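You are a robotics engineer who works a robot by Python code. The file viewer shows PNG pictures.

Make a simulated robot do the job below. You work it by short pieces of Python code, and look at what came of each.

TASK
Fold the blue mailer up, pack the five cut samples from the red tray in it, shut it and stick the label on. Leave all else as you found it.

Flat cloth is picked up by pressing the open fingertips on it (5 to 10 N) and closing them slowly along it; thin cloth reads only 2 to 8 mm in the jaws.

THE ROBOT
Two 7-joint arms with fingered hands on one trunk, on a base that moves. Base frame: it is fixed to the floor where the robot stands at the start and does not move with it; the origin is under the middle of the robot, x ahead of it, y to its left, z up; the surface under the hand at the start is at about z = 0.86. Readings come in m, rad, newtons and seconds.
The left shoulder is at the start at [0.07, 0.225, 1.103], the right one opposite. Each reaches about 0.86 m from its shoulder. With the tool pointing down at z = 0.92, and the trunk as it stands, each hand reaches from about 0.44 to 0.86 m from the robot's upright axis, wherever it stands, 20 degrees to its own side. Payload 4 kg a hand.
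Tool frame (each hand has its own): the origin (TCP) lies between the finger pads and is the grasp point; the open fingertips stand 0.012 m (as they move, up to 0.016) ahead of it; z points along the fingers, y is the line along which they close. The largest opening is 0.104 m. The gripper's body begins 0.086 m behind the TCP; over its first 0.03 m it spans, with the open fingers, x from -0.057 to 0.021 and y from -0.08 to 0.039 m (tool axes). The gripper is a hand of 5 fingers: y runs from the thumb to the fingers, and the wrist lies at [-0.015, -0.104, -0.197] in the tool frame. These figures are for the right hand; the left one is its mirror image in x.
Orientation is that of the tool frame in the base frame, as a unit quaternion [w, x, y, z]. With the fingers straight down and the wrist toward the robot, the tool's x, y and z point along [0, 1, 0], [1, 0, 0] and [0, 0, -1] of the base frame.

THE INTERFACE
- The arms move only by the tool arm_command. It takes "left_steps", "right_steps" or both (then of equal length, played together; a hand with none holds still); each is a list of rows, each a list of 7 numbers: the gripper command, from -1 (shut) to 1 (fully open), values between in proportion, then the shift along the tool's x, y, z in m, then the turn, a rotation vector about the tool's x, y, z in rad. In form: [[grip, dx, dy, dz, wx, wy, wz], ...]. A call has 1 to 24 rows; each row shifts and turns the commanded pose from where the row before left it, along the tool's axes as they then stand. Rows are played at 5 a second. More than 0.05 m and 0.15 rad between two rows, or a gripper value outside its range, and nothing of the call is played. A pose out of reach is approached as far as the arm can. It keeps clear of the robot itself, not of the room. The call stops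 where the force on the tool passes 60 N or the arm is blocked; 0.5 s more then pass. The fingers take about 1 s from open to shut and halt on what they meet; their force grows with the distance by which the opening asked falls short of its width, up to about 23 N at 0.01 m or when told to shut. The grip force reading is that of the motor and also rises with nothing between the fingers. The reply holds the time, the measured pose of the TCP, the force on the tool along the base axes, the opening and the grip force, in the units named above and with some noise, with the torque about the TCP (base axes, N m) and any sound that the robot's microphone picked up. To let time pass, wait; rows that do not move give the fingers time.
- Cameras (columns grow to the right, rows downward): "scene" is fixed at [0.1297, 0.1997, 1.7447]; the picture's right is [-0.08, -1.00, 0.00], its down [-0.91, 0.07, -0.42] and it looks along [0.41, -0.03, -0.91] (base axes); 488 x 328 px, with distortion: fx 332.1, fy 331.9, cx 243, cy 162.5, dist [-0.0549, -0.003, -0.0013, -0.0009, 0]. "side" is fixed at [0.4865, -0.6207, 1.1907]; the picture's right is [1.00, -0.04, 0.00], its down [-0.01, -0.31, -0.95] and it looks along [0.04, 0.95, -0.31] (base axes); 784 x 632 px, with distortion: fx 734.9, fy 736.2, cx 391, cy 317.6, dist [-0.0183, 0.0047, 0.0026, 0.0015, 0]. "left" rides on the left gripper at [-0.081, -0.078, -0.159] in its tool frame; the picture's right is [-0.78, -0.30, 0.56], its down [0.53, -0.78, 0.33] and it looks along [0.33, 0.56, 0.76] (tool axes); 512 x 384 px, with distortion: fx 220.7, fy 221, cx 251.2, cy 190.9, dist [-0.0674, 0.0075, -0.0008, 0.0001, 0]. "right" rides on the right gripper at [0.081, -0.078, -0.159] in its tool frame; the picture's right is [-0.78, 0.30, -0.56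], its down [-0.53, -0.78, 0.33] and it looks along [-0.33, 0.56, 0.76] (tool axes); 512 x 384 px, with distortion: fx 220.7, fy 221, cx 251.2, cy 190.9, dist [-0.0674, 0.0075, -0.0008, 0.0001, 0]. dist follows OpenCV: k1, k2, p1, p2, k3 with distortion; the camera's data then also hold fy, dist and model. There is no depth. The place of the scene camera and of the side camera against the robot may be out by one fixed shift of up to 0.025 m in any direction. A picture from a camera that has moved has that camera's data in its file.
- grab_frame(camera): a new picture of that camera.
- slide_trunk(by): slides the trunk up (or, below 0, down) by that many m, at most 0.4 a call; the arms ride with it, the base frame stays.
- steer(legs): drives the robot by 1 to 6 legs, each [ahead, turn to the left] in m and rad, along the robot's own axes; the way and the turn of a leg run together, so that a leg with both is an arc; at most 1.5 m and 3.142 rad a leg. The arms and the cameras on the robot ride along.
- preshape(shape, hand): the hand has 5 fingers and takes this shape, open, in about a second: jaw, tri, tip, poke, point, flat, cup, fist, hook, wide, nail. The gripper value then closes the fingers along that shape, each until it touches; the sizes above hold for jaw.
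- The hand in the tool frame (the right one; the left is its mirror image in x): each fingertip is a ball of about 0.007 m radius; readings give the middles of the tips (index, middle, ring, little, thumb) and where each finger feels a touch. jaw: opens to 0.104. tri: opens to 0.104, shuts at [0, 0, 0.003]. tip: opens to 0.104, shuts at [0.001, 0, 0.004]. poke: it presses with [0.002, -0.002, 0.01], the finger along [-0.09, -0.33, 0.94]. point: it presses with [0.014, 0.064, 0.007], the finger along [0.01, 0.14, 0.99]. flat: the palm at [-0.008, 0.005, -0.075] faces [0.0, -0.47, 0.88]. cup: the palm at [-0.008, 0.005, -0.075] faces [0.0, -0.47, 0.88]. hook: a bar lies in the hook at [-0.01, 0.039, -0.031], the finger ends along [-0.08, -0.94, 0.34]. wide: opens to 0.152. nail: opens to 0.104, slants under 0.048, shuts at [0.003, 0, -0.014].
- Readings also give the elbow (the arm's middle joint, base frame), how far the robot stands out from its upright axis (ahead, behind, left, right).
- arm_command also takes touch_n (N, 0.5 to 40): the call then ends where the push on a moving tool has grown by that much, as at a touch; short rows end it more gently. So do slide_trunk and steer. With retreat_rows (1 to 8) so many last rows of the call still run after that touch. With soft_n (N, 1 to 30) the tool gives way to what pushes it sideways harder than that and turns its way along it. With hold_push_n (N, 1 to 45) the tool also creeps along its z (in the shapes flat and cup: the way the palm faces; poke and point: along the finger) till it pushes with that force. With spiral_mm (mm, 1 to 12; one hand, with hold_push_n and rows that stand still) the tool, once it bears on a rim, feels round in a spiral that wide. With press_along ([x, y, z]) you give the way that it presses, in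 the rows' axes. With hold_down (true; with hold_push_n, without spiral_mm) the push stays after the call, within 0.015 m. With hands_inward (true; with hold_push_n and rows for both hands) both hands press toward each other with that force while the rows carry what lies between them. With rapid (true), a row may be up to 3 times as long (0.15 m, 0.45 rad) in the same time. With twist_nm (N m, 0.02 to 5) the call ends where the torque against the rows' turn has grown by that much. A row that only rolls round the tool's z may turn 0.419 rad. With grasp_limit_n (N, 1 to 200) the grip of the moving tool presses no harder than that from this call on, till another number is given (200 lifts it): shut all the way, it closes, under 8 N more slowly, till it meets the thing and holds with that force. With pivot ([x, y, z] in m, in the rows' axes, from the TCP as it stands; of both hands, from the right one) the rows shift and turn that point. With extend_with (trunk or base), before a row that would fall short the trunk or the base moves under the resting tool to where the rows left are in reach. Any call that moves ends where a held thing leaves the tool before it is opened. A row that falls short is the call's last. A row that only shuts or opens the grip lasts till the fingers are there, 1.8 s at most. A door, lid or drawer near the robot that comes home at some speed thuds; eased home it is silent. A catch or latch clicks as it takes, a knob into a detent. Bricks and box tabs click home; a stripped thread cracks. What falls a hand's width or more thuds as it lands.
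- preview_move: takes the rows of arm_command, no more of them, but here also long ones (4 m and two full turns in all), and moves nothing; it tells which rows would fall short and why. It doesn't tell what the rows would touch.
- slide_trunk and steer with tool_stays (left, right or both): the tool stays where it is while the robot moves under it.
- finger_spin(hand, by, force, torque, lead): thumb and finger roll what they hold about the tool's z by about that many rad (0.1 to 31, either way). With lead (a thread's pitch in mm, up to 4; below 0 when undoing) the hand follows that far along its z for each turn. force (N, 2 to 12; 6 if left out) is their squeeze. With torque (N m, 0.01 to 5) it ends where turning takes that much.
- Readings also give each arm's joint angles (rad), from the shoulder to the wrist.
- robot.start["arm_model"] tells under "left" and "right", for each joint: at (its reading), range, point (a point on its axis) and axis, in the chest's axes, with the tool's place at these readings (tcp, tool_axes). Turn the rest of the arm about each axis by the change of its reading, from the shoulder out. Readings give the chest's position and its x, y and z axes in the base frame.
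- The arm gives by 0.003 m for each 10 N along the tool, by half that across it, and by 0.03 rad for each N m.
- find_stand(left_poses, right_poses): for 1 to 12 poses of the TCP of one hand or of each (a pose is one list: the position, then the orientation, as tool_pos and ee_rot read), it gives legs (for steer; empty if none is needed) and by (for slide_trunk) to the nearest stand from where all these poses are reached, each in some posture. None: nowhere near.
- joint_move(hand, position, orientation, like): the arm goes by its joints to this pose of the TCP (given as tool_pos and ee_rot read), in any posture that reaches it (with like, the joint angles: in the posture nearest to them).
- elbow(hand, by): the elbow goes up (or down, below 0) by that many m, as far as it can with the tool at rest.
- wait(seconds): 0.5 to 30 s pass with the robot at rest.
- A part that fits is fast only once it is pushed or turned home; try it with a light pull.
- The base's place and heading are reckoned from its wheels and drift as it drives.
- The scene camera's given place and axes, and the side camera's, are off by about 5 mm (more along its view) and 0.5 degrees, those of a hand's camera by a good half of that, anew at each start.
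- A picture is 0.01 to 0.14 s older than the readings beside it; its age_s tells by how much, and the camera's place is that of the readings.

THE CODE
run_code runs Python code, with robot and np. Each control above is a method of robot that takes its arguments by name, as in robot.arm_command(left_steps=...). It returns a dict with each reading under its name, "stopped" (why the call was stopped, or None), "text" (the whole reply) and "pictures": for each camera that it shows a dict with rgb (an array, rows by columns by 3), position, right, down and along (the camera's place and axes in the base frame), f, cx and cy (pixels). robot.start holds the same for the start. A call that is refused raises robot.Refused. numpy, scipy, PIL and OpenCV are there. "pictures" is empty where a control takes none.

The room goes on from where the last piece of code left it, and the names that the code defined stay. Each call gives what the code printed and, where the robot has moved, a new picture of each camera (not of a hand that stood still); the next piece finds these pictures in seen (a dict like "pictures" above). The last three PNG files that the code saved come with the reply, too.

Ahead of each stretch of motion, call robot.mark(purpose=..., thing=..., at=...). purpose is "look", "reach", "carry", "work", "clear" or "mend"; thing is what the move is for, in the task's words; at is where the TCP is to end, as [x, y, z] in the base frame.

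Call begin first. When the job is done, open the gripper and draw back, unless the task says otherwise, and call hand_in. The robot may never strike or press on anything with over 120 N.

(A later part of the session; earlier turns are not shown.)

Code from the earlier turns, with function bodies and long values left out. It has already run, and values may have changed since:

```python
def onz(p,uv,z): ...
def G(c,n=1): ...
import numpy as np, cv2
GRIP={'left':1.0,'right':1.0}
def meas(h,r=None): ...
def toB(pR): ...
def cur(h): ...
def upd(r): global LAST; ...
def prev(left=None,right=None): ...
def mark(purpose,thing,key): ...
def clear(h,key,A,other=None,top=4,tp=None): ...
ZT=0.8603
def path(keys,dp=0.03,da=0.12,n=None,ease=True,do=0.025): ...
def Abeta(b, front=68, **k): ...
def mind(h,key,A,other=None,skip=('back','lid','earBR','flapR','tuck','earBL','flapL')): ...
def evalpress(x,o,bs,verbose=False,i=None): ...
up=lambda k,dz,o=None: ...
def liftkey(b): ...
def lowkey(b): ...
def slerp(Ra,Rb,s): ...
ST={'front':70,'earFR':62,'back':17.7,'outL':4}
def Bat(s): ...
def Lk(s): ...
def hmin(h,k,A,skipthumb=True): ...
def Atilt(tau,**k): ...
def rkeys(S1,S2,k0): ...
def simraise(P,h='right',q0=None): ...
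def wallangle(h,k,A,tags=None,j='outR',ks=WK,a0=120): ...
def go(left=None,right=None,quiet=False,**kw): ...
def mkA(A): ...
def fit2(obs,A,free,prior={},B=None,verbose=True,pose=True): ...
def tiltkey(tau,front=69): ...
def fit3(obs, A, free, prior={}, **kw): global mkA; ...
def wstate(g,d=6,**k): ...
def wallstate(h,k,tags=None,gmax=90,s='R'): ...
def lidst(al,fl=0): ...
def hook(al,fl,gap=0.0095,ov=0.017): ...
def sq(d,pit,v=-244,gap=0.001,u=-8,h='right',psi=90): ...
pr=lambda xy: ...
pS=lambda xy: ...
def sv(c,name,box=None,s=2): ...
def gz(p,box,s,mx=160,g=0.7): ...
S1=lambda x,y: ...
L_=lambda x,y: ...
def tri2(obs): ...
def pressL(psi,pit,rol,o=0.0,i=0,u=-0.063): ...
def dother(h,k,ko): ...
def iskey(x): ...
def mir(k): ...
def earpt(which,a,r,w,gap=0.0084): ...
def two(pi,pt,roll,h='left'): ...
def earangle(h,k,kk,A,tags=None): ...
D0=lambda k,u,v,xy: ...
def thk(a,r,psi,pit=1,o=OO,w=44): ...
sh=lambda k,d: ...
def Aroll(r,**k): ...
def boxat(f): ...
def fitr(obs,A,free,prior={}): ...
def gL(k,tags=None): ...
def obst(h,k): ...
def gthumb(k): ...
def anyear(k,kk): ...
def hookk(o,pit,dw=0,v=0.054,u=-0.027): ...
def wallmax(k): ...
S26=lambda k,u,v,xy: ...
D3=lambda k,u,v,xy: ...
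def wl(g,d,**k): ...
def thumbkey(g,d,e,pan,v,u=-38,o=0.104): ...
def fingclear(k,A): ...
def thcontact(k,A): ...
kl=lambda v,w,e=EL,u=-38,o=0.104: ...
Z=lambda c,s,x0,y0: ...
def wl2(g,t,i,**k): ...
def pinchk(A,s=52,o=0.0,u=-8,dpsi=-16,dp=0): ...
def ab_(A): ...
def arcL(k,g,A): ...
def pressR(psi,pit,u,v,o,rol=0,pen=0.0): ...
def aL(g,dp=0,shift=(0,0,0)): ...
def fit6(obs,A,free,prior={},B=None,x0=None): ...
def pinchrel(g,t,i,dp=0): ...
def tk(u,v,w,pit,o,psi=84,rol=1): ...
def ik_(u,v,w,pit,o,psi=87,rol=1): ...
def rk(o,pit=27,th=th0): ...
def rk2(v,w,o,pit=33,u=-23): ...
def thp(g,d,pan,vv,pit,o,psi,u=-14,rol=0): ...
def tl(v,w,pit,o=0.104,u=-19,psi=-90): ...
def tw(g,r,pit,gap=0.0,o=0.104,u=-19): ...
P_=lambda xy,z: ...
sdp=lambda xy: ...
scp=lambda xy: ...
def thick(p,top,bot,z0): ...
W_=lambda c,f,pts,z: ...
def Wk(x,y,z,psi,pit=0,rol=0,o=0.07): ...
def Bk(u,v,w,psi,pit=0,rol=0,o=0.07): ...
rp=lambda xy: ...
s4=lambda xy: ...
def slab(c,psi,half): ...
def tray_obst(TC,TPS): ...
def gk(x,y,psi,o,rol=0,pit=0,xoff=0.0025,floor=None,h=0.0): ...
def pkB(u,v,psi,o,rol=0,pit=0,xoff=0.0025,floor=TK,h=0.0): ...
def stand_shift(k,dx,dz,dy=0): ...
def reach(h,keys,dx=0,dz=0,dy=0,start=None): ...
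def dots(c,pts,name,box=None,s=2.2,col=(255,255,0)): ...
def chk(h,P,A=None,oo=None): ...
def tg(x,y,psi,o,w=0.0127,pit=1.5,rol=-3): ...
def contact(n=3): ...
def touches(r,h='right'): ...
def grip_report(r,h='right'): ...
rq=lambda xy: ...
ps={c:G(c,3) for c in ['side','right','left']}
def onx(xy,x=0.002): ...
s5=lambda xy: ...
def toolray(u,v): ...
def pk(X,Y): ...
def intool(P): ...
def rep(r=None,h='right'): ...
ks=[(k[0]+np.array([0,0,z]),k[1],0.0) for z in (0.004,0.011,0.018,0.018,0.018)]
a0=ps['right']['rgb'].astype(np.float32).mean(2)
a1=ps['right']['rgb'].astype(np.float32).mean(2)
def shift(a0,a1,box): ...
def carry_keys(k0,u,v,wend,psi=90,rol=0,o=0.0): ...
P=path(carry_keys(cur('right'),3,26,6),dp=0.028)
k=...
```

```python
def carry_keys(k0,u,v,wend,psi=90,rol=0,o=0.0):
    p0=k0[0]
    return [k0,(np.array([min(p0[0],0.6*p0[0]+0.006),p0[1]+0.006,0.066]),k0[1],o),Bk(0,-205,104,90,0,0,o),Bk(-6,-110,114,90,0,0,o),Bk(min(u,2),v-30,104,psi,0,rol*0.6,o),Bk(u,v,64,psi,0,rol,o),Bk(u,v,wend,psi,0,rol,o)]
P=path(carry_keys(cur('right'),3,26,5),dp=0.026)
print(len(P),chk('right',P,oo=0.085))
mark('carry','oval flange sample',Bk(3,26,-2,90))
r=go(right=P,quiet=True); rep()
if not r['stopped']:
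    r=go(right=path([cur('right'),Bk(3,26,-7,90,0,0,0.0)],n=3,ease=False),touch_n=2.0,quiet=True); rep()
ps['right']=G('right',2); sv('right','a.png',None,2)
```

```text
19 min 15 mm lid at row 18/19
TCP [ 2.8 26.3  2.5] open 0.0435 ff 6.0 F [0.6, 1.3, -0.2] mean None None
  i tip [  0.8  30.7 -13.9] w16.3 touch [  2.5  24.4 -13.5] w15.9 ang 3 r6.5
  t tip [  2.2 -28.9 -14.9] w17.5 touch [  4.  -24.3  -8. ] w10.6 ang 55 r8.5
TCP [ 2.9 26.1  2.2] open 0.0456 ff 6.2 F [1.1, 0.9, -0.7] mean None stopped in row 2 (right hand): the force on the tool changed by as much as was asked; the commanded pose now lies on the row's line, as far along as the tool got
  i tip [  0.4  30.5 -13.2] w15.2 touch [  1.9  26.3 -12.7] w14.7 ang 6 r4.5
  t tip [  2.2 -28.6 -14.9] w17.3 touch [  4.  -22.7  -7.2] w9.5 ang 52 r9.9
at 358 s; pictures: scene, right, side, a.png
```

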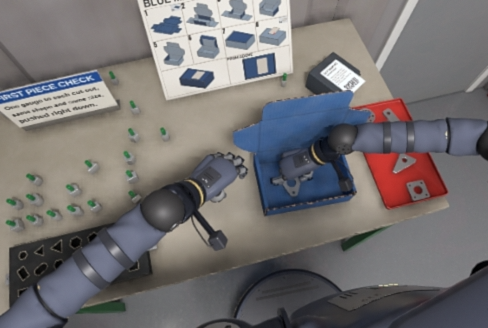

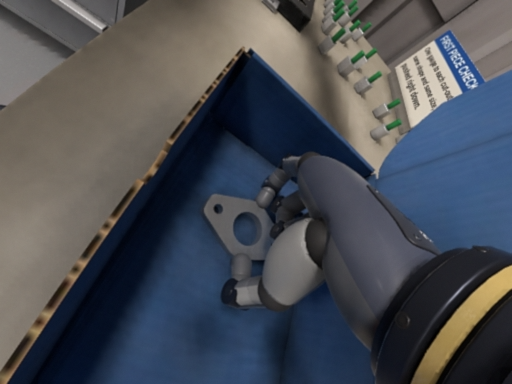

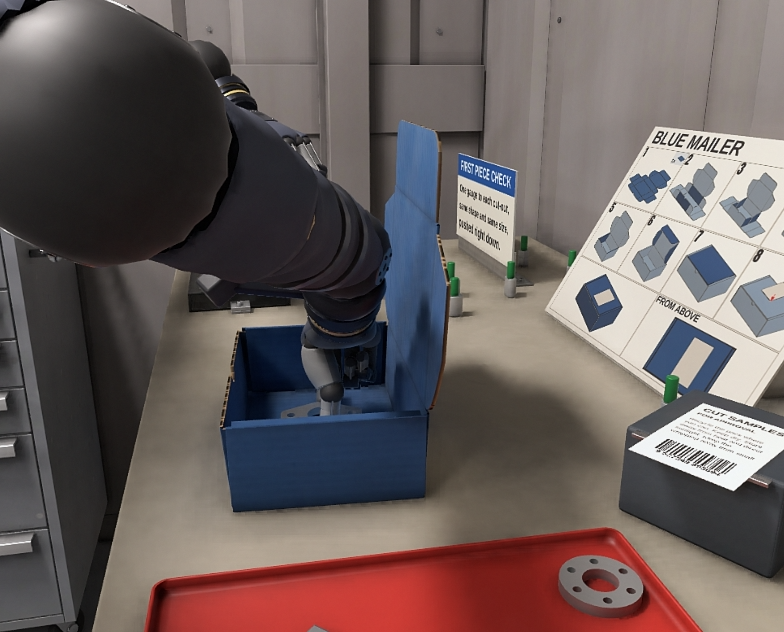

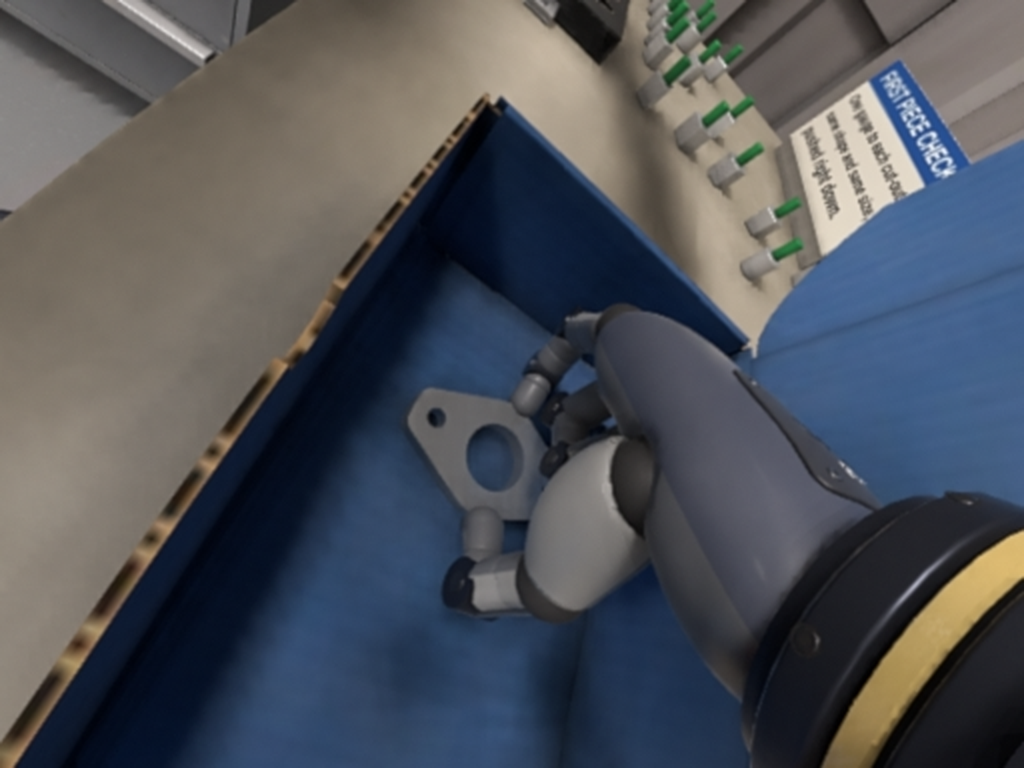

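```python
kh=Wk(0.381,-0.2995,ZT+0.020,96.5,0,0,0.060)
print(np.round(kh[0]*1e3))
k0=Bk(3,26,-1,90,0,0,0.0)
Prel=[k0,Bk(3,26,1,90,0,0,0.055),Bk(3,26,6,90,0,0,0.055)]
Pb=path([Prel[-1],Bk(1,24,60,90,0,0,0.055),Bk(-12,-8,104,90,0,0,0.055),Bk(-40,-110,112,90,0,0,0.060),Bk(-75,-250,92,90.5,0,0,0.060),up(kh,0.028),kh],dp=0.034)
print(len(Pb),chk('right',Pb,oo=0.085))
prev(right=Prel+Pb)
```

```text
[ -87. -317.   20.]
16 min 16 mm inL at row 0/16
every row is in reach
right fingertips at the last pose, as now bent (base frame): [[0.377, -0.271, 0.892], [0.39, -0.302, 0.938], [0.407, -0.303, 0.944], [0.419, -0.302, 0.95], [0.382, -0.329, 0.894]]
at 358 s; pictures: scene, side
```

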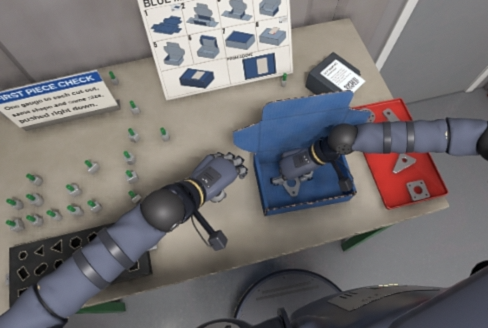

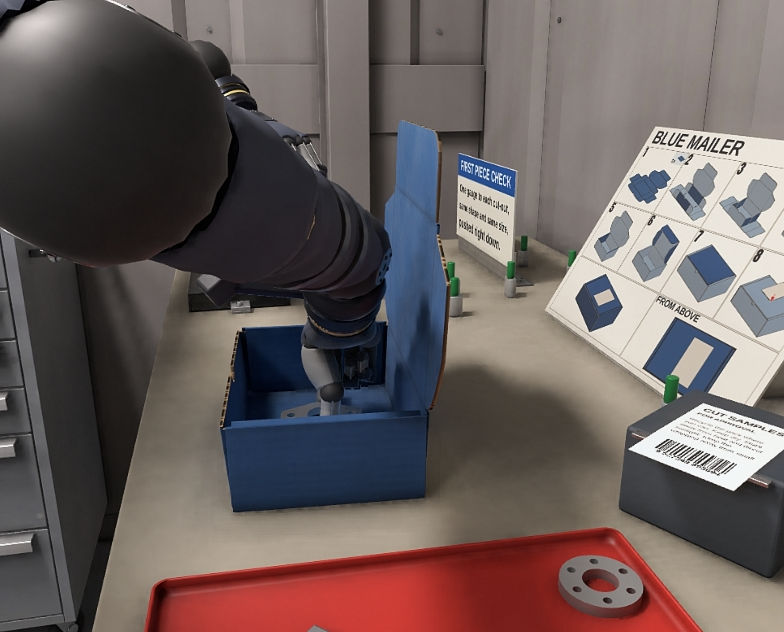

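```python
kh=Wk(0.381,-0.2995,ZT+0.018,96.5,0,0,0.055)
Pb=path([Prel[-1],Bk(1,24,60,90,0,0,0.055),Bk(-12,-8,104,90,0,0,0.055),Bk(-40,-110,112,90,0,0,0.055),Bk(-75,-250,92,90.5,0,0,0.055),up(kh,0.028),kh],dp=0.034)
r=go(right=[k0],quiet=True)
mark('clear','oval flange sample',Prel[-1])
r=go(right=Prel[1:],quiet=True); rep()
mark('reach','square flange sample',kh)
r=go(right=Pb,quiet=True); rep()
for c in ('right','side','scene'): ps[c]=G(c,3)
sv('right','a.png',(170,110,370,310),5)
sv('scene','c.png',(230,90,460,230),5)
```

```text
TCP [ 1.4 25.3  5.8] open 0.0535 ff 0.1 F [0.5, -0.1, 0.2] mean None None
  i tip [ 1.3 34.2 -7.9] w13.6
  t tip [  0.1 -31.4 -12.2] w18.1
TCP [ -86.1 -316.2   16.2] open 0.0548 ff 0.1 F [0.2, -0.5, 0.1] mean None None
  i tip [ 0.2 33.1 -8.7] w25.1
  t tip [  0.1 -34.  -10.7] w26.7
at 363 s; pictures: scene, right, side, a.png, c.png
```

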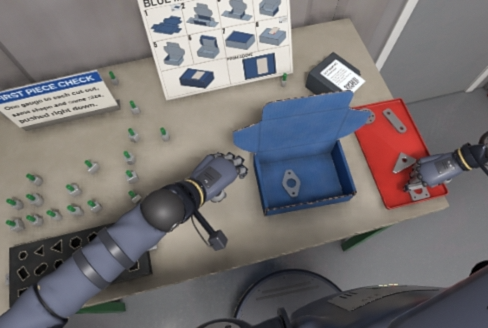

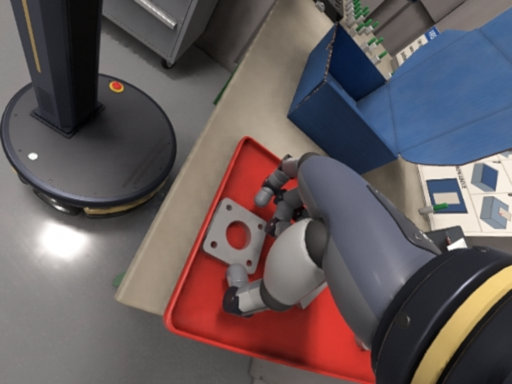

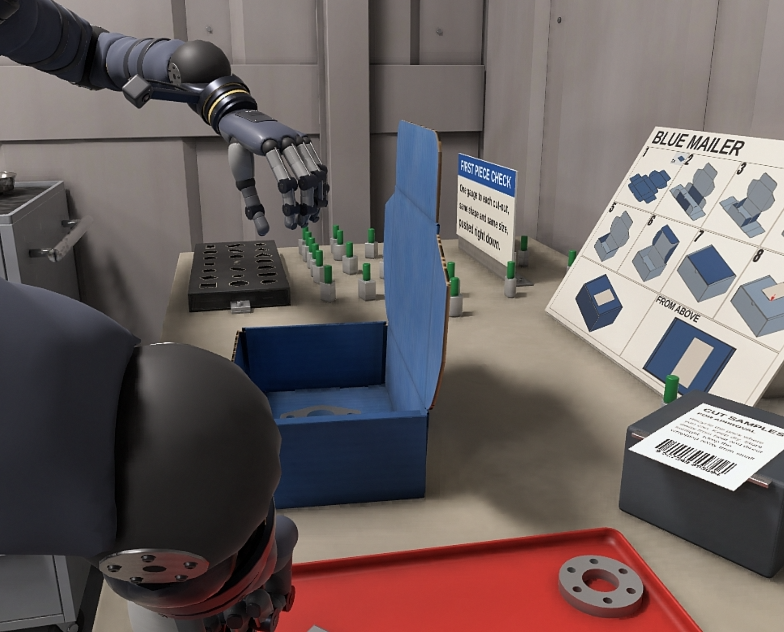

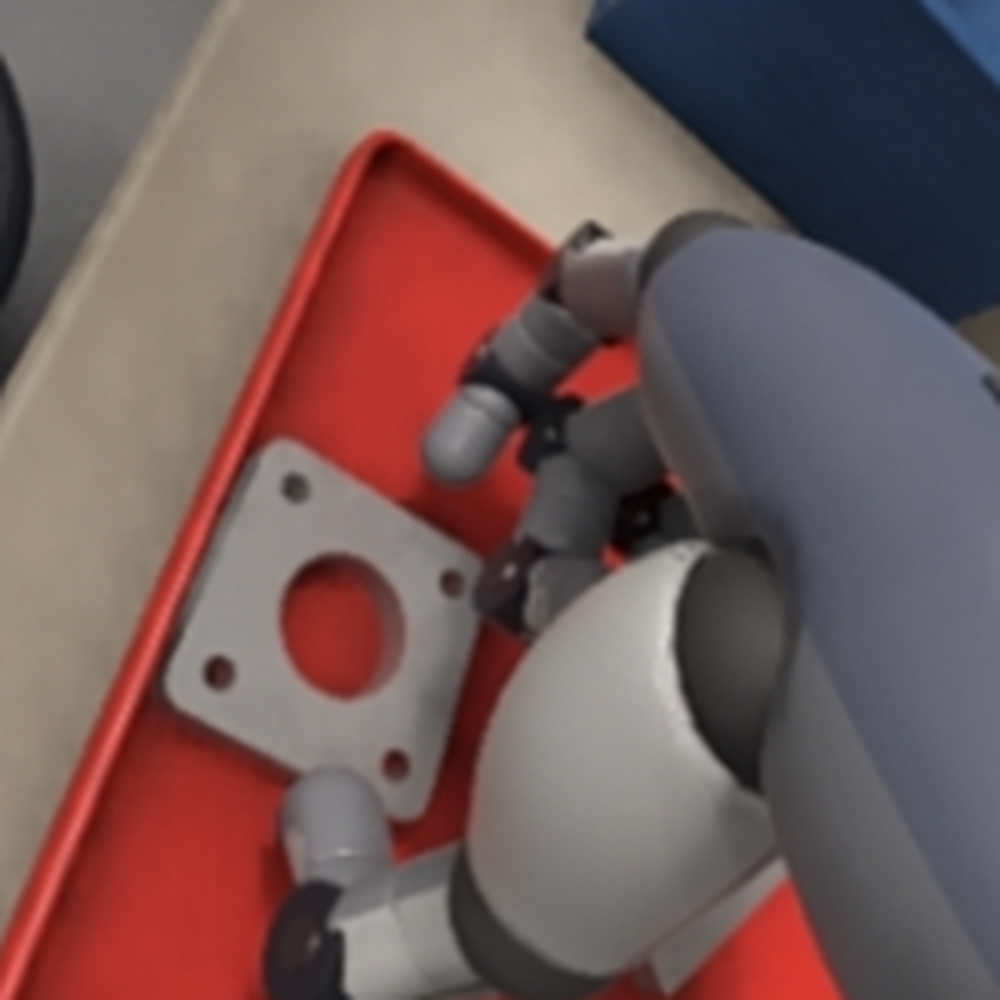

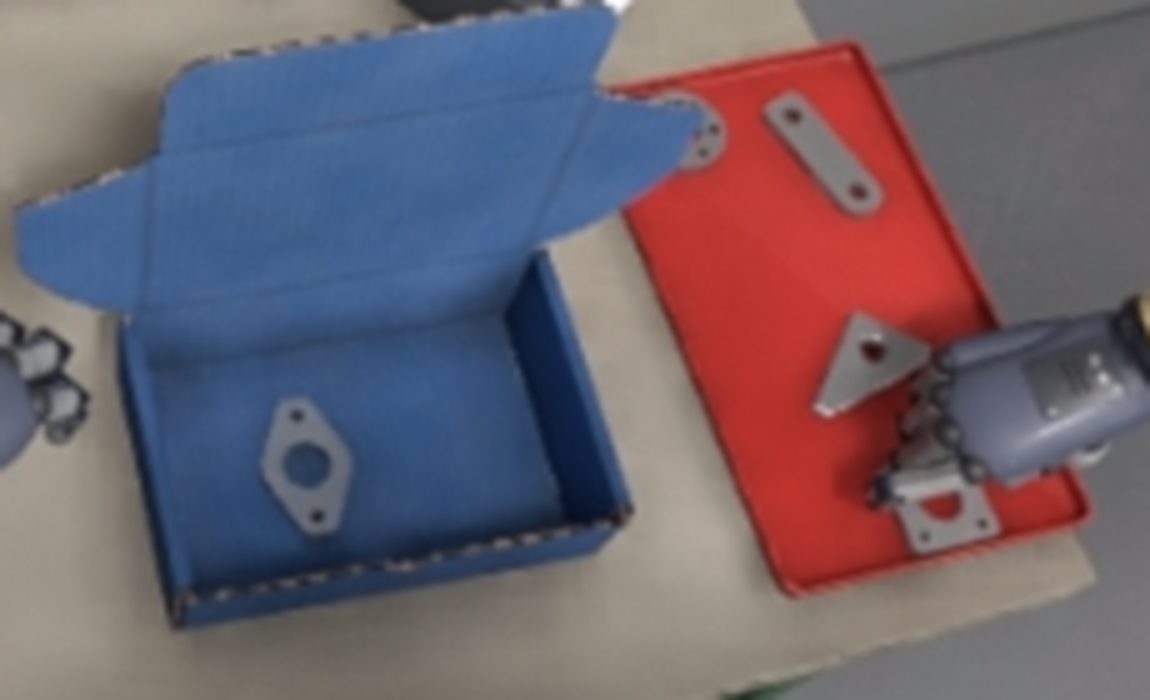

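```python
def mt(pts,z=0.011):
    p,R=meas('right'); W=onz(ps['right'],[pk(*q) for q in pts],ZT+z); return (W-p)@R*1e3,W
T,W=mt([(294,487),(454,582),(395,765),(219,673)]); print('holes',np.round(T,1),T.mean(0),W.mean(0))
T,W=mt([(305,447),(470,547),(185,712),(290,760),(342,626),(455,700),(205,580)]); print(np.round(T,1))
print(toB(meas('right'))[0]*1e3,cur('right')[0]*1e3)
```

```text
holes [[ 21.4  17.2   5.4]
 [-15.3  18.    5.2]
 [-14.8 -18.6   5. ]
 [ 21.  -18.9   5.2]] [ 3.0718 -0.5914  5.2138] [ 0.3793 -0.2999  0.8713]
[[ 22.4  25.4   5.5]
 [-16.5  26.4   5.3]
 [ 23.7 -26.9   5.2]
 [  4.1 -26.1   5.1]
 [  3.5  -1.2   5.2]
 [-22.7  -2.8   5.1]
 [ 29.4  -6.3   5.3]]
[ -86.1423 -316.1576   16.2   ] [ -87.4849 -316.5281   18.    ]
at 363 s; pictures: none, as the robot has not moved
```

```python
k=Wk(0.3815,-0.3000,ZT+0.003,96,0,0,0.055)
mark('reach','square flange sample',k)
r=go(right=path([cur('right'),k],n=2),quiet=True)
r=go(right=[cur('right')]*3,hold_push_n=3.5,quiet=True); rep()
k=cur('right'); r=go(right=[(k[0],k[1],0.051)]*4,hold_push_n=4,quiet=True); rep()
k=cur('right'); r=go(right=[(k[0],k[1],0.0)]*2,hold_push_n=4,grasp_limit_n=6,quiet=True); rep()
ps['right']=G('right',2); sv('right','a.png',(170,110,370,310),5)
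```

```text
TCP [ -85.8 -318.6    3.8] open 0.0547 ff 0.0 F [0.0, -0.4, 4.3] mean [0.09, -0.17, 4.57] None
  i tip [-0.4 34.5 -8.5] w12.4 touch [ 3.3 33.1  0.1] w3.9 ang 65 r9.5
  t tip [  0.1 -34.  -10.7] w14.4 touch [ -3.8 -31.5  -1.8] w5.5 ang 63 r10.0
TCP [ -86.2 -317.7    0.3] open 0.053 ff 4.3 F [0.1, -0.9, 3.3] mean [-0.09, -0.5, 3.77] None
  i tip [  0.1  30.8 -10.6] w11.0 touch [ 2.3 27.2 -6.7] w7.1 ang 43 r5.7
  t tip [ -0.4 -31.5 -10.9] w11.1 touch [ -0.9 -26.8  -7.6] w7.8 ang 35 r5.8
TCP [ -86.6 -318.2    0.1] open 0.0523 ff 6.5 F [0.0, 0.9, 2.2] mean [-0.13, -0.53, 3.55] None
  i tip [ -0.3  31.  -11.2] w11.4 touch [ 2.3 27.4 -7.4] w7.6 ang 41 r5.8
  t tip [  0.6 -32.4 -12.2] w12.2 touch [ -1.2 -26.3 -10.5] w10.5 ang 15 r6.6
at 368 s; pictures: scene, right, side, a.png
```

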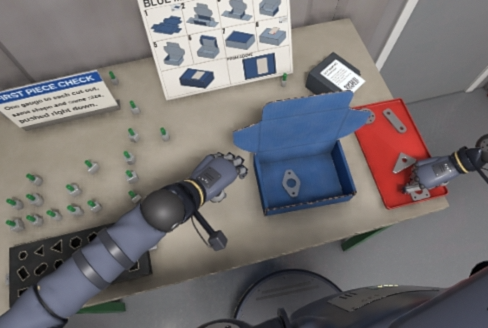

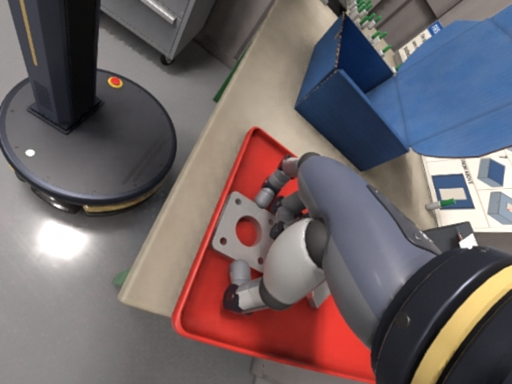

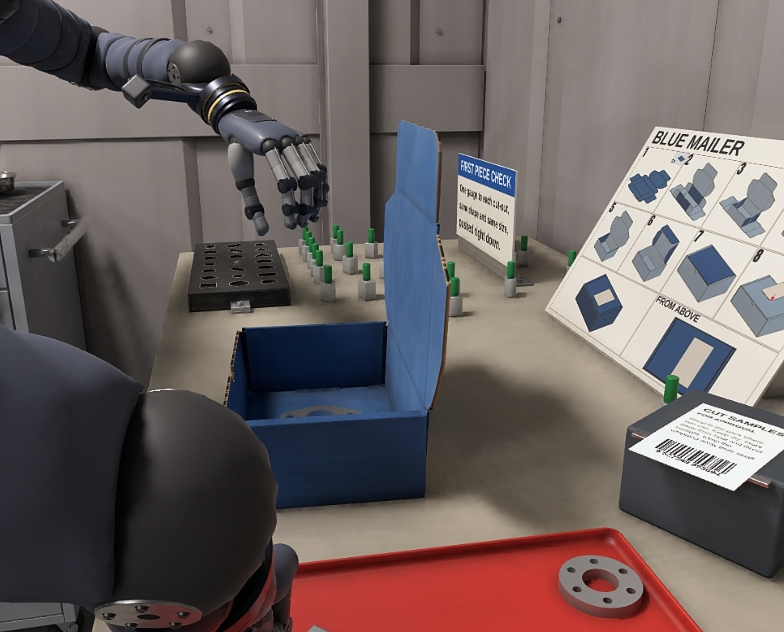

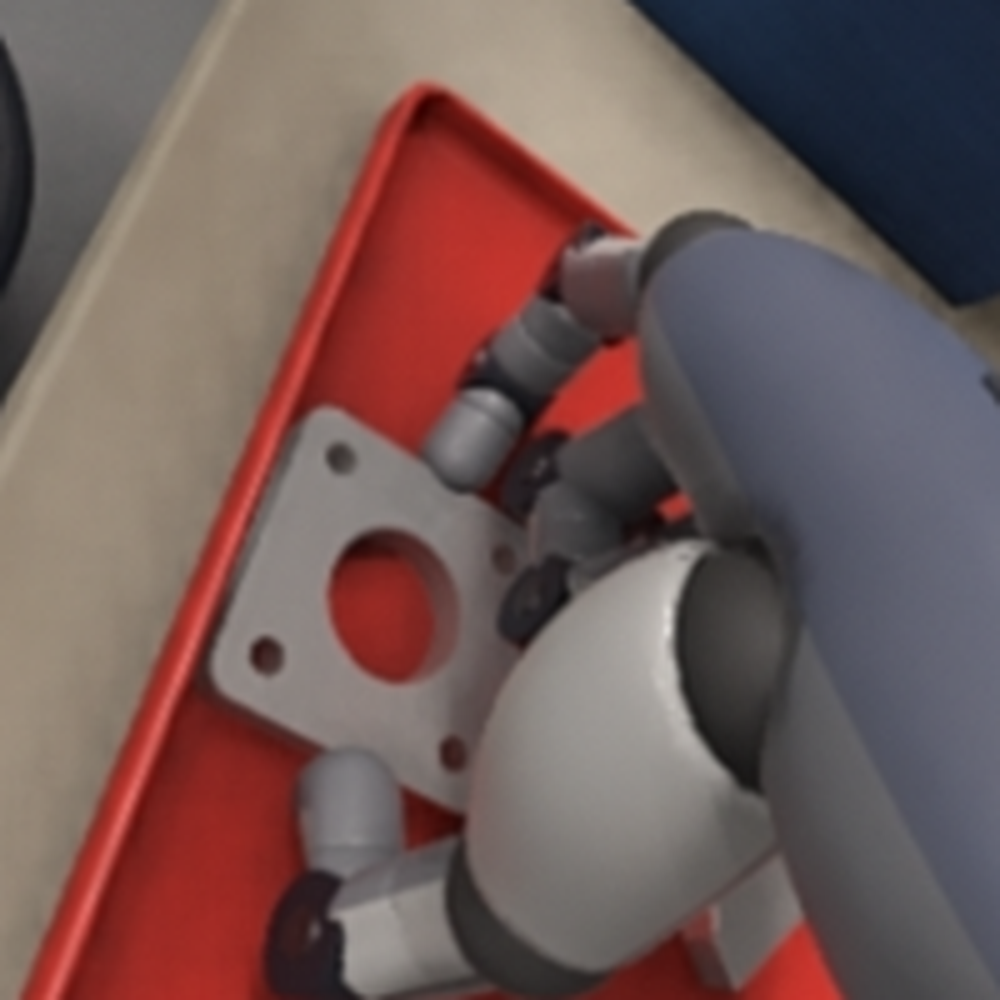

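```python
def lift_test(dxy=(0,0)):
    k=cur('right'); ks=[(k[0]+np.array([dxy[0]*z/0.02,dxy[1]*z/0.02,z]),k[1],0.0) for z in (0.005,0.012,0.020,0.020)]
    r=go(right=ks,quiet=True); rep()
    a0=G('right',2)['rgb'].astype(np.float32).mean(2); r=upd(robot.wait(seconds=0.6)); rep()
    ps['right']=G('right',2); a1=ps['right']['rgb'].astype(np.float32).mean(2)
    print('creep px',shift(a0,a1,(205,195,245,250)),shift(a0,a1,(230,210,262,250)))
    sv('right','a.png',(170,110,370,310),5); return r
mark('carry','square flange sample',Bk(0,-31,2,90))
r=lift_test((0.002,0))
```

```text
TCP [ -84.3 -318.    20.1] open 0.0353 ff 0.0 F [0.3, 0.3, 0.4] mean None stopped in row 4 (right hand): the held thing left the tool; the commanded pose is now the measured one
  i tip [  1.7  22.4 -13.8] w34.0
  t tip [  0.8 -26.9 -15. ] w35.0
TCP [ -84.4 -318.1   20. ] open 0.0143 ff 0.0 F [0.0, 0.3, -0.7] mean [0.09, 0.12, -0.13] None
  i tip [  4.3  11.7 -13.9] w34.0
  t tip [  3.  -18.1 -14.3] w34.2
creep px [ 0.09 -0.13] [-0.6   0.08]
at 370 s; pictures: scene, right, side, a.png
```

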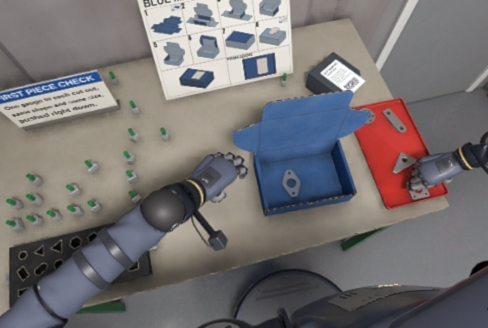

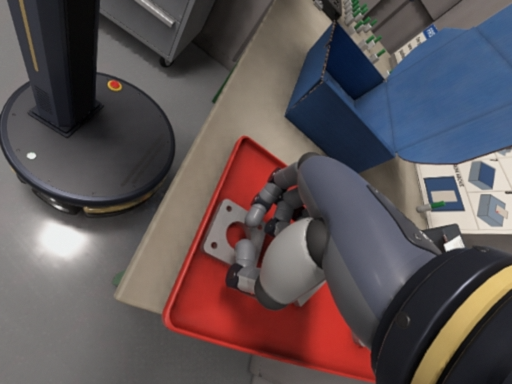

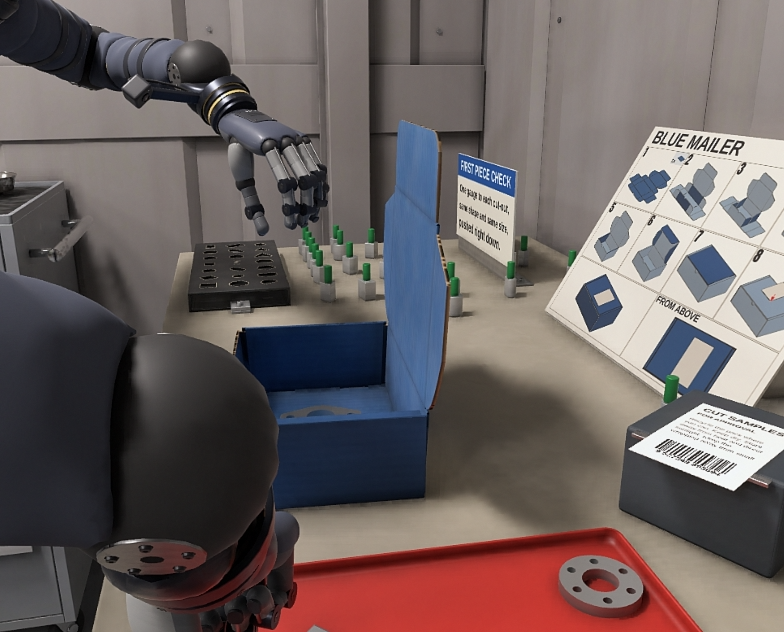

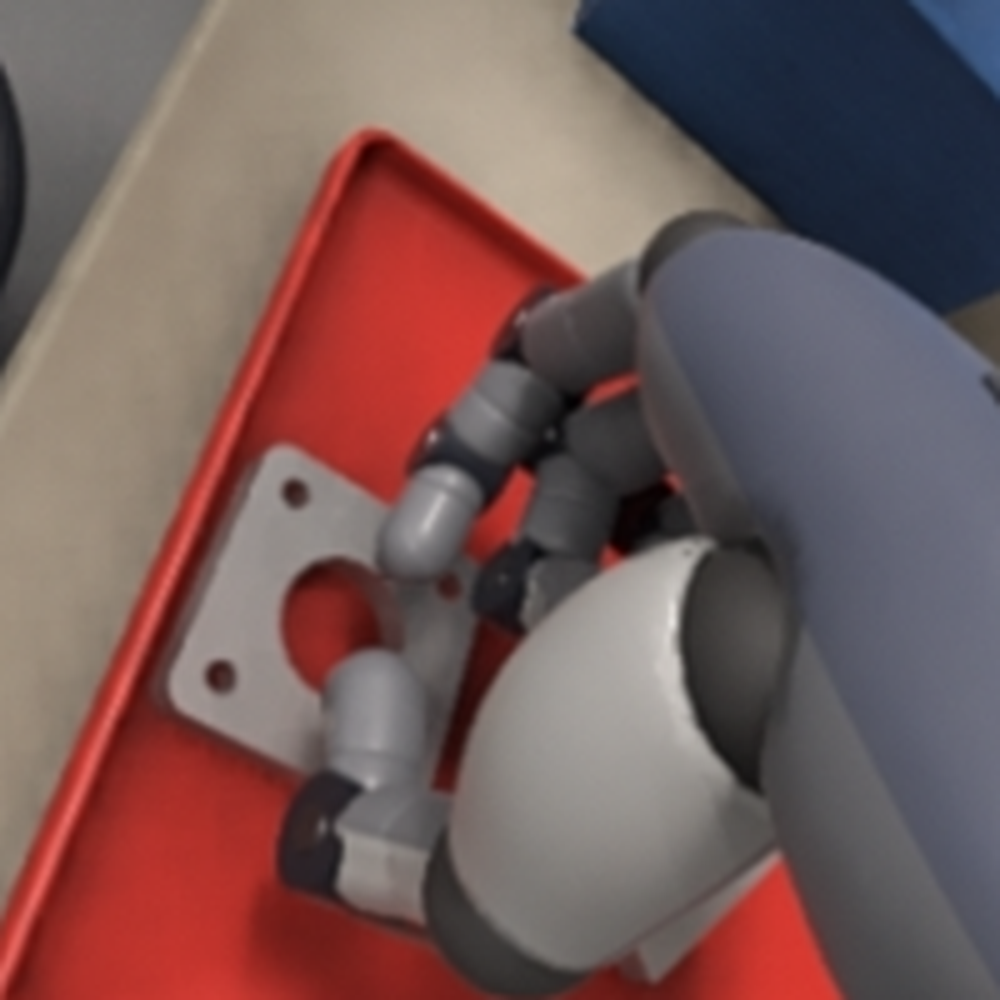

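```python
T,W=mt([(294,492),(450,586),(220,677)]); print('holes',np.round(T,1),(T[1]+T[2])/2,(W[1]+W[2])/2)
T,W=mt([(305,453),(385,500),(185,716),(290,765)]); print(np.round(T,1))
print(meas('right')[0],GRIP)
```

```text
holes [[ 20.6  19.8   9.2]
 [-16.1  20.4   9. ]
 [ 20.  -16.7   9. ]] [1.9301 1.8486 9.0152] [ 0.3821 -0.2991  0.8713]
[[ 21.5  28.    9.2]
 [  3.   28.8   9.1]
 [ 22.9 -24.9   9. ]
 [  2.8 -24.2   8.9]]
[ 0.3842 -0.3008  0.8803] {'left': -0.13461538461538458, 'right': -1.0}
at 370 s; pictures: none, as the robot has not moved
```

```python
k=Wk(0.3840,-0.2990,ZT+0.001,95.5,0,0,0.0515)
mark('mend','square flange sample',k)
k0=cur('right')
r=go(right=[(k0[0]*0.8+k[0]*0.2,k[1],0.0515),(k0[0]*0.7+k[0]*0.3,k[1],0.0515),up(k,0.009),up(k,0.004),k],quiet=True); rep()
r=go(right=[cur('right')]*3,hold_push_n=3.5,quiet=True); rep()
ps['right']=G('right',2); sv('right','a.png',(170,110,370,310),5)
```

```text
TCP [ -85.3 -316.3    0.4] open 0.051 ff 0.1 F [-0.3, -0.9, -0.1] mean None None
  i tip [  0.2  33.5 -12.3] w12.8
  t tip [  0.2 -33.4 -13.3] w13.6 touch [  0.4 -26.8 -10.9] w11.2 ang 20 r7.0
TCP [ -85.1 -316.1    0.4] open 0.0511 ff 0.0 F [-1.0, -1.5, 3.5] mean [0.13, -0.51, 3.09] None
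  i tip [  0.2  33.5 -12.3] w12.8
  t tip [  0.5 -34.3 -12. ] w12.3 touch [ -2.7 -29.2  -3.3] w3.6 ang 55 r10.6
at 372 s; pictures: scene, right, side, a.png
```

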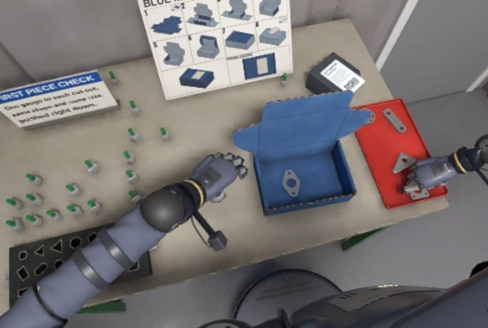

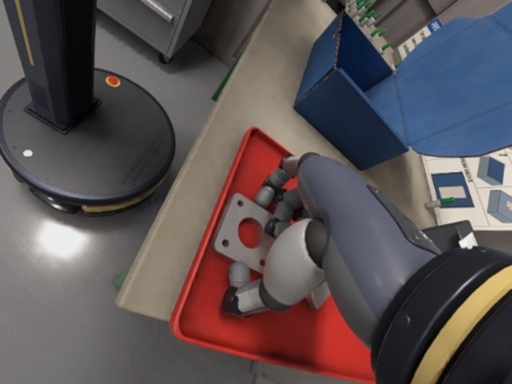

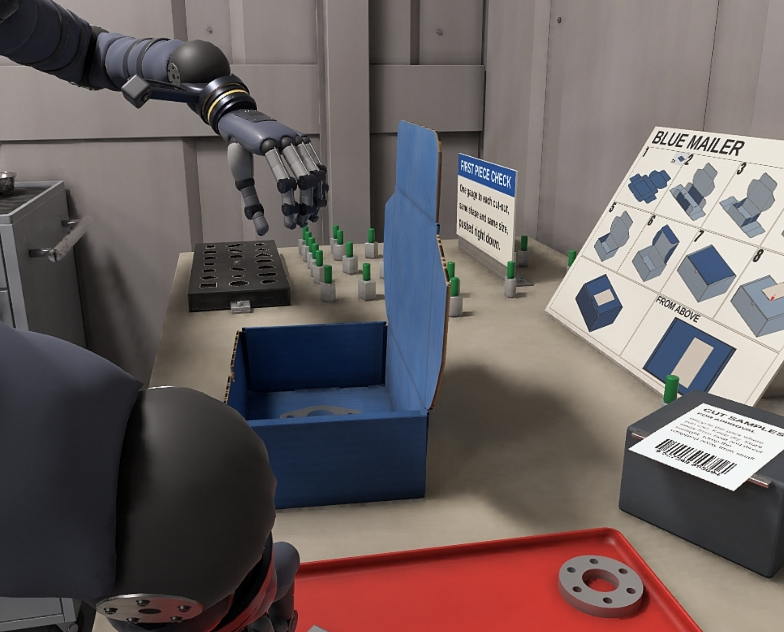

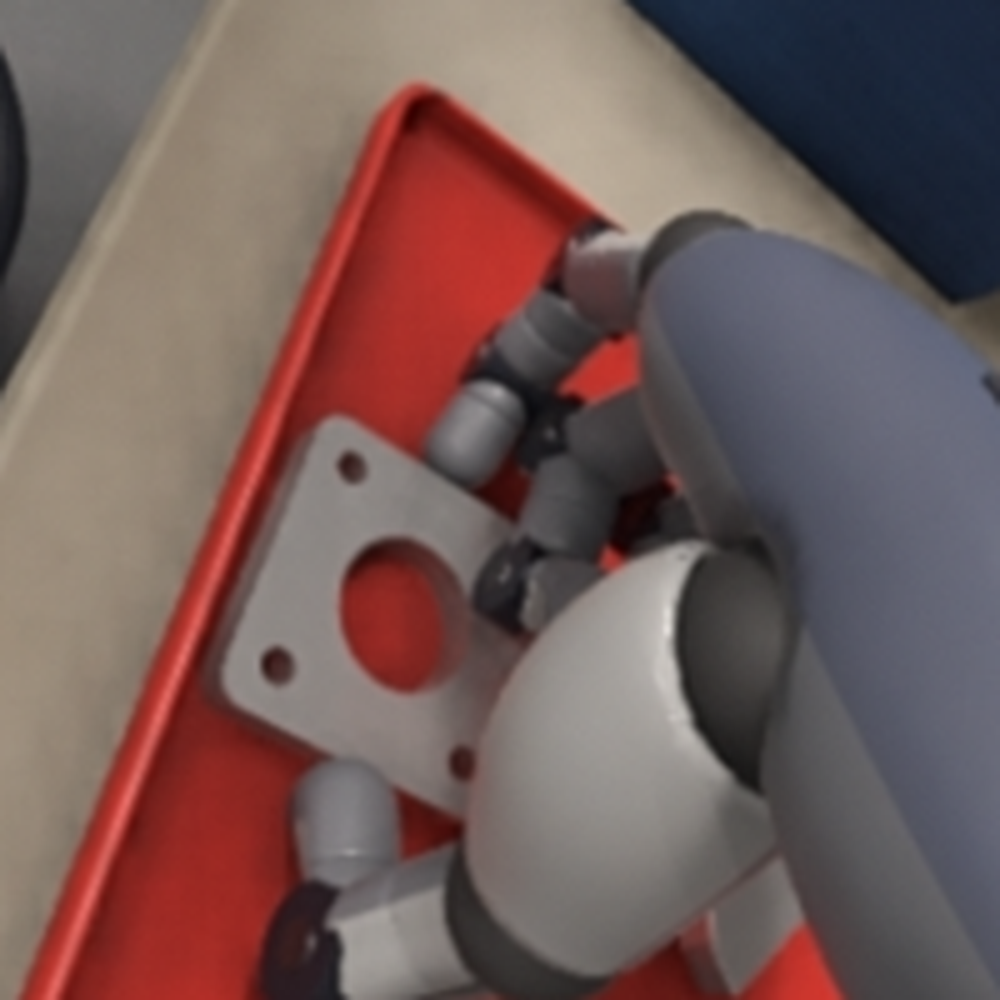

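```python
T,W=mt([(351,467),(277,665),(463,762)]); print(np.round(T,1),(T[0]+T[2])/2)
dx=float(np.clip(((T[0]+T[2])/2)[0]-2.5,-3,3))/1e3
k=cur('right'); k=(k[0]+k[1]@np.array([dx,0,0]),k[1],k[2])
if abs(dx)>0.001: r=go(right=[k],quiet=True)
k=cur('right'); r=go(right=[(k[0],k[1],0.0)]*2,hold_push_n=3.5,grasp_limit_n=11,quiet=True); rep()
r=go(right=[cur('right')]*3,hold_push_n=3.5,quiet=True); rep()
ps['right']=G('right',2); sv('right','a.png',(170,110,370,310),5)
```

```text
[[ 19.2  18.1 -10.5]
 [ 18.7 -17.7 -10.6]
 [-17.2 -17.  -10.7]] [  0.9965   0.5369 -10.595 ]
TCP [ -84.7 -315.7   -1. ] open 0.0501 ff 11.2 F [0.1, -0.2, 3.6] mean [-0.4, -0.01, 1.5] None
  i tip [  0.8  29.7 -11.6] w10.7 touch [  1.8  25.5 -12.3] w11.4 ang -9 r4.4
  t tip [  1.5 -31.  -13.4] w12.3 touch [  0.6 -26.5 -10.5] w9.4 ang 32 r5.4
TCP [ -84.8 -315.8   -1. ] open 0.0501 ff 11.7 F [-0.2, -0.6, 2.8] mean [-0.38, -0.26, 2.55] None
  i tip [  0.8  29.7 -11.6] w10.7 touch [  1.3  26.6 -11.1] w10.2 ang 9 r3.2
  t tip [  1.5 -31.  -13.4] w12.3 touch [  0.1 -26.4 -11. ] w9.9 ang 26 r5.4
at 375 s; pictures: scene, side, a.png
```

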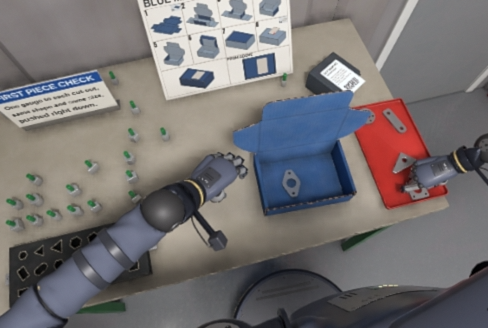

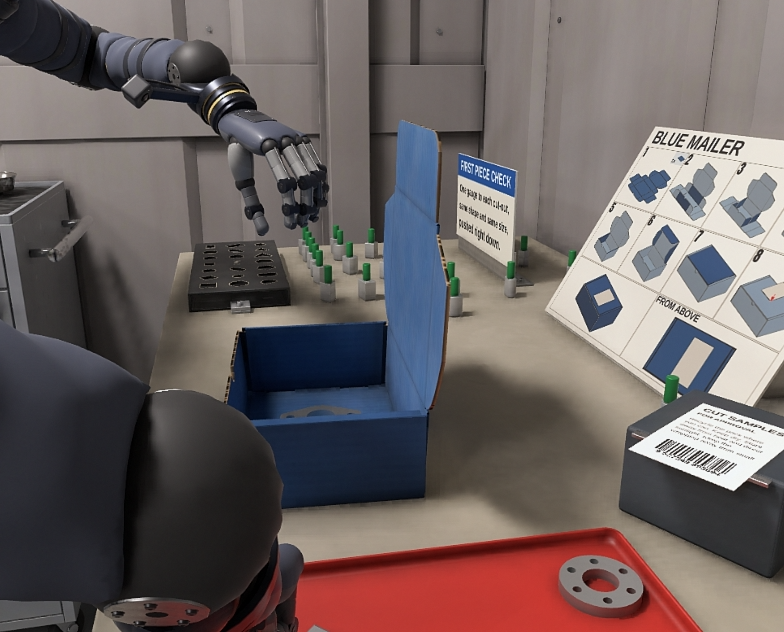

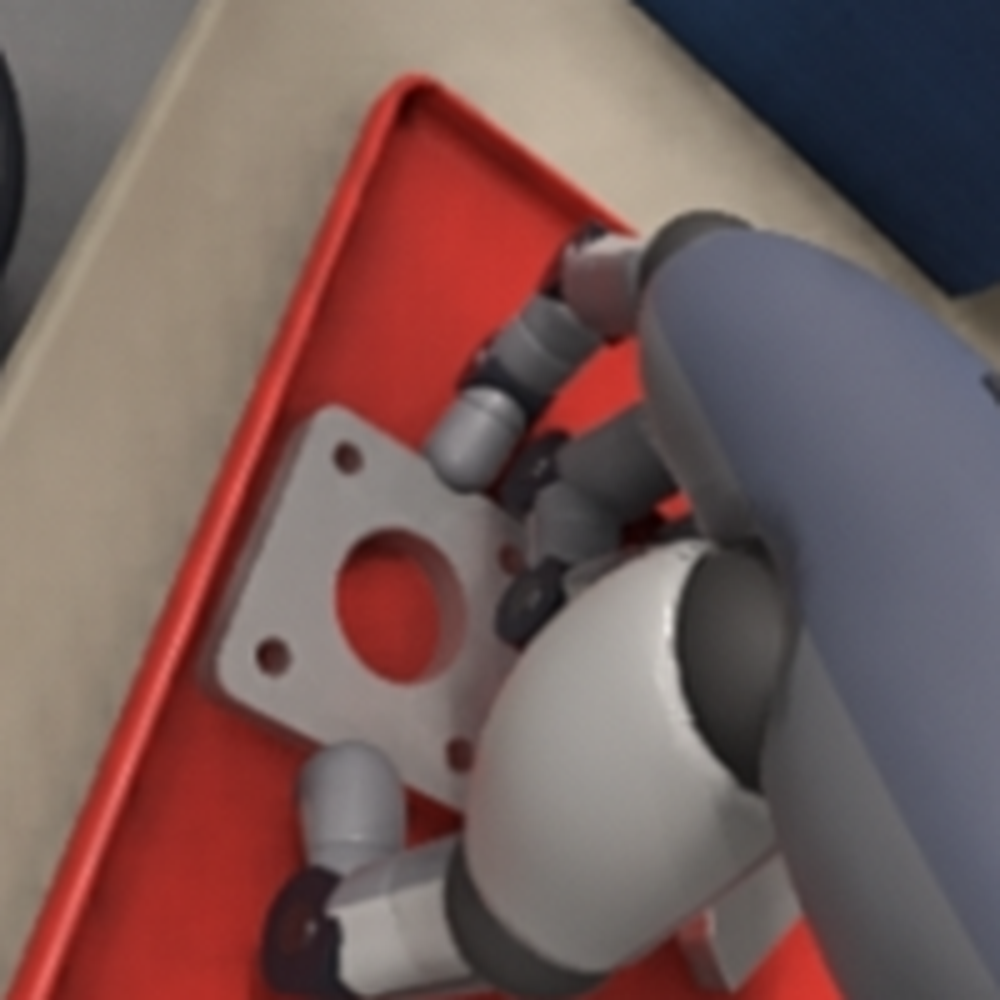

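```python
k=cur('right'); ks=[(k[0]+np.array([0,0,z]),k[1],0.0) for z in (0.002,0.004,0.006,0.008)]
mark('carry','square flange sample',Bk(0,-31,2,90))
r=go(right=ks+[ks[-1]]*2,quiet=True); rep()
a0=G('right',2)['rgb'].astype(np.float32).mean(2); r=upd(robot.wait(seconds=0.6)); rep()
ps['right']=G('right',2); a1=ps['right']['rgb'].astype(np.float32).mean(2)
print('creep px',shift(a0,a1,(215,195,250,250)),shift(a0,a1,(230,210,262,250)))
sv('right','a.png',(170,110,370,310),5)
```

```text
TCP [ -83.4 -316.4    5.3] open 0.0502 ff 11.0 F [-0.2, -1.0, -1.3] mean [0.02, 0.09, -1.04] None
  i tip [  0.8  29.7 -11.6] w17.0 touch [  0.6  25.8 -12.1] w17.5 ang -7 r3.9
  t tip [ -0.2 -31.7 -13.5] w18.7 touch [  1.  -26.  -11.7] w16.9 ang 17 r6.1
TCP [ -83.4 -316.4    5.3] open 0.0502 ff 10.8 F [-1.0, 0.1, -2.1] mean [0.16, 0.31, -1.49] None
  i tip [  0.8  29.7 -11.6] w17.0 touch [  1.   26.1 -12.2] w17.6 ang -9 r3.7
  t tip [ -0.2 -31.7 -13.5] w18.7 touch [  1.5 -26.2 -10.8] w16.0 ang 25 r6.4
creep px [-0.01  0.01] [0.01 0.03]
at 377 s; pictures: scene, right, side, a.png
```

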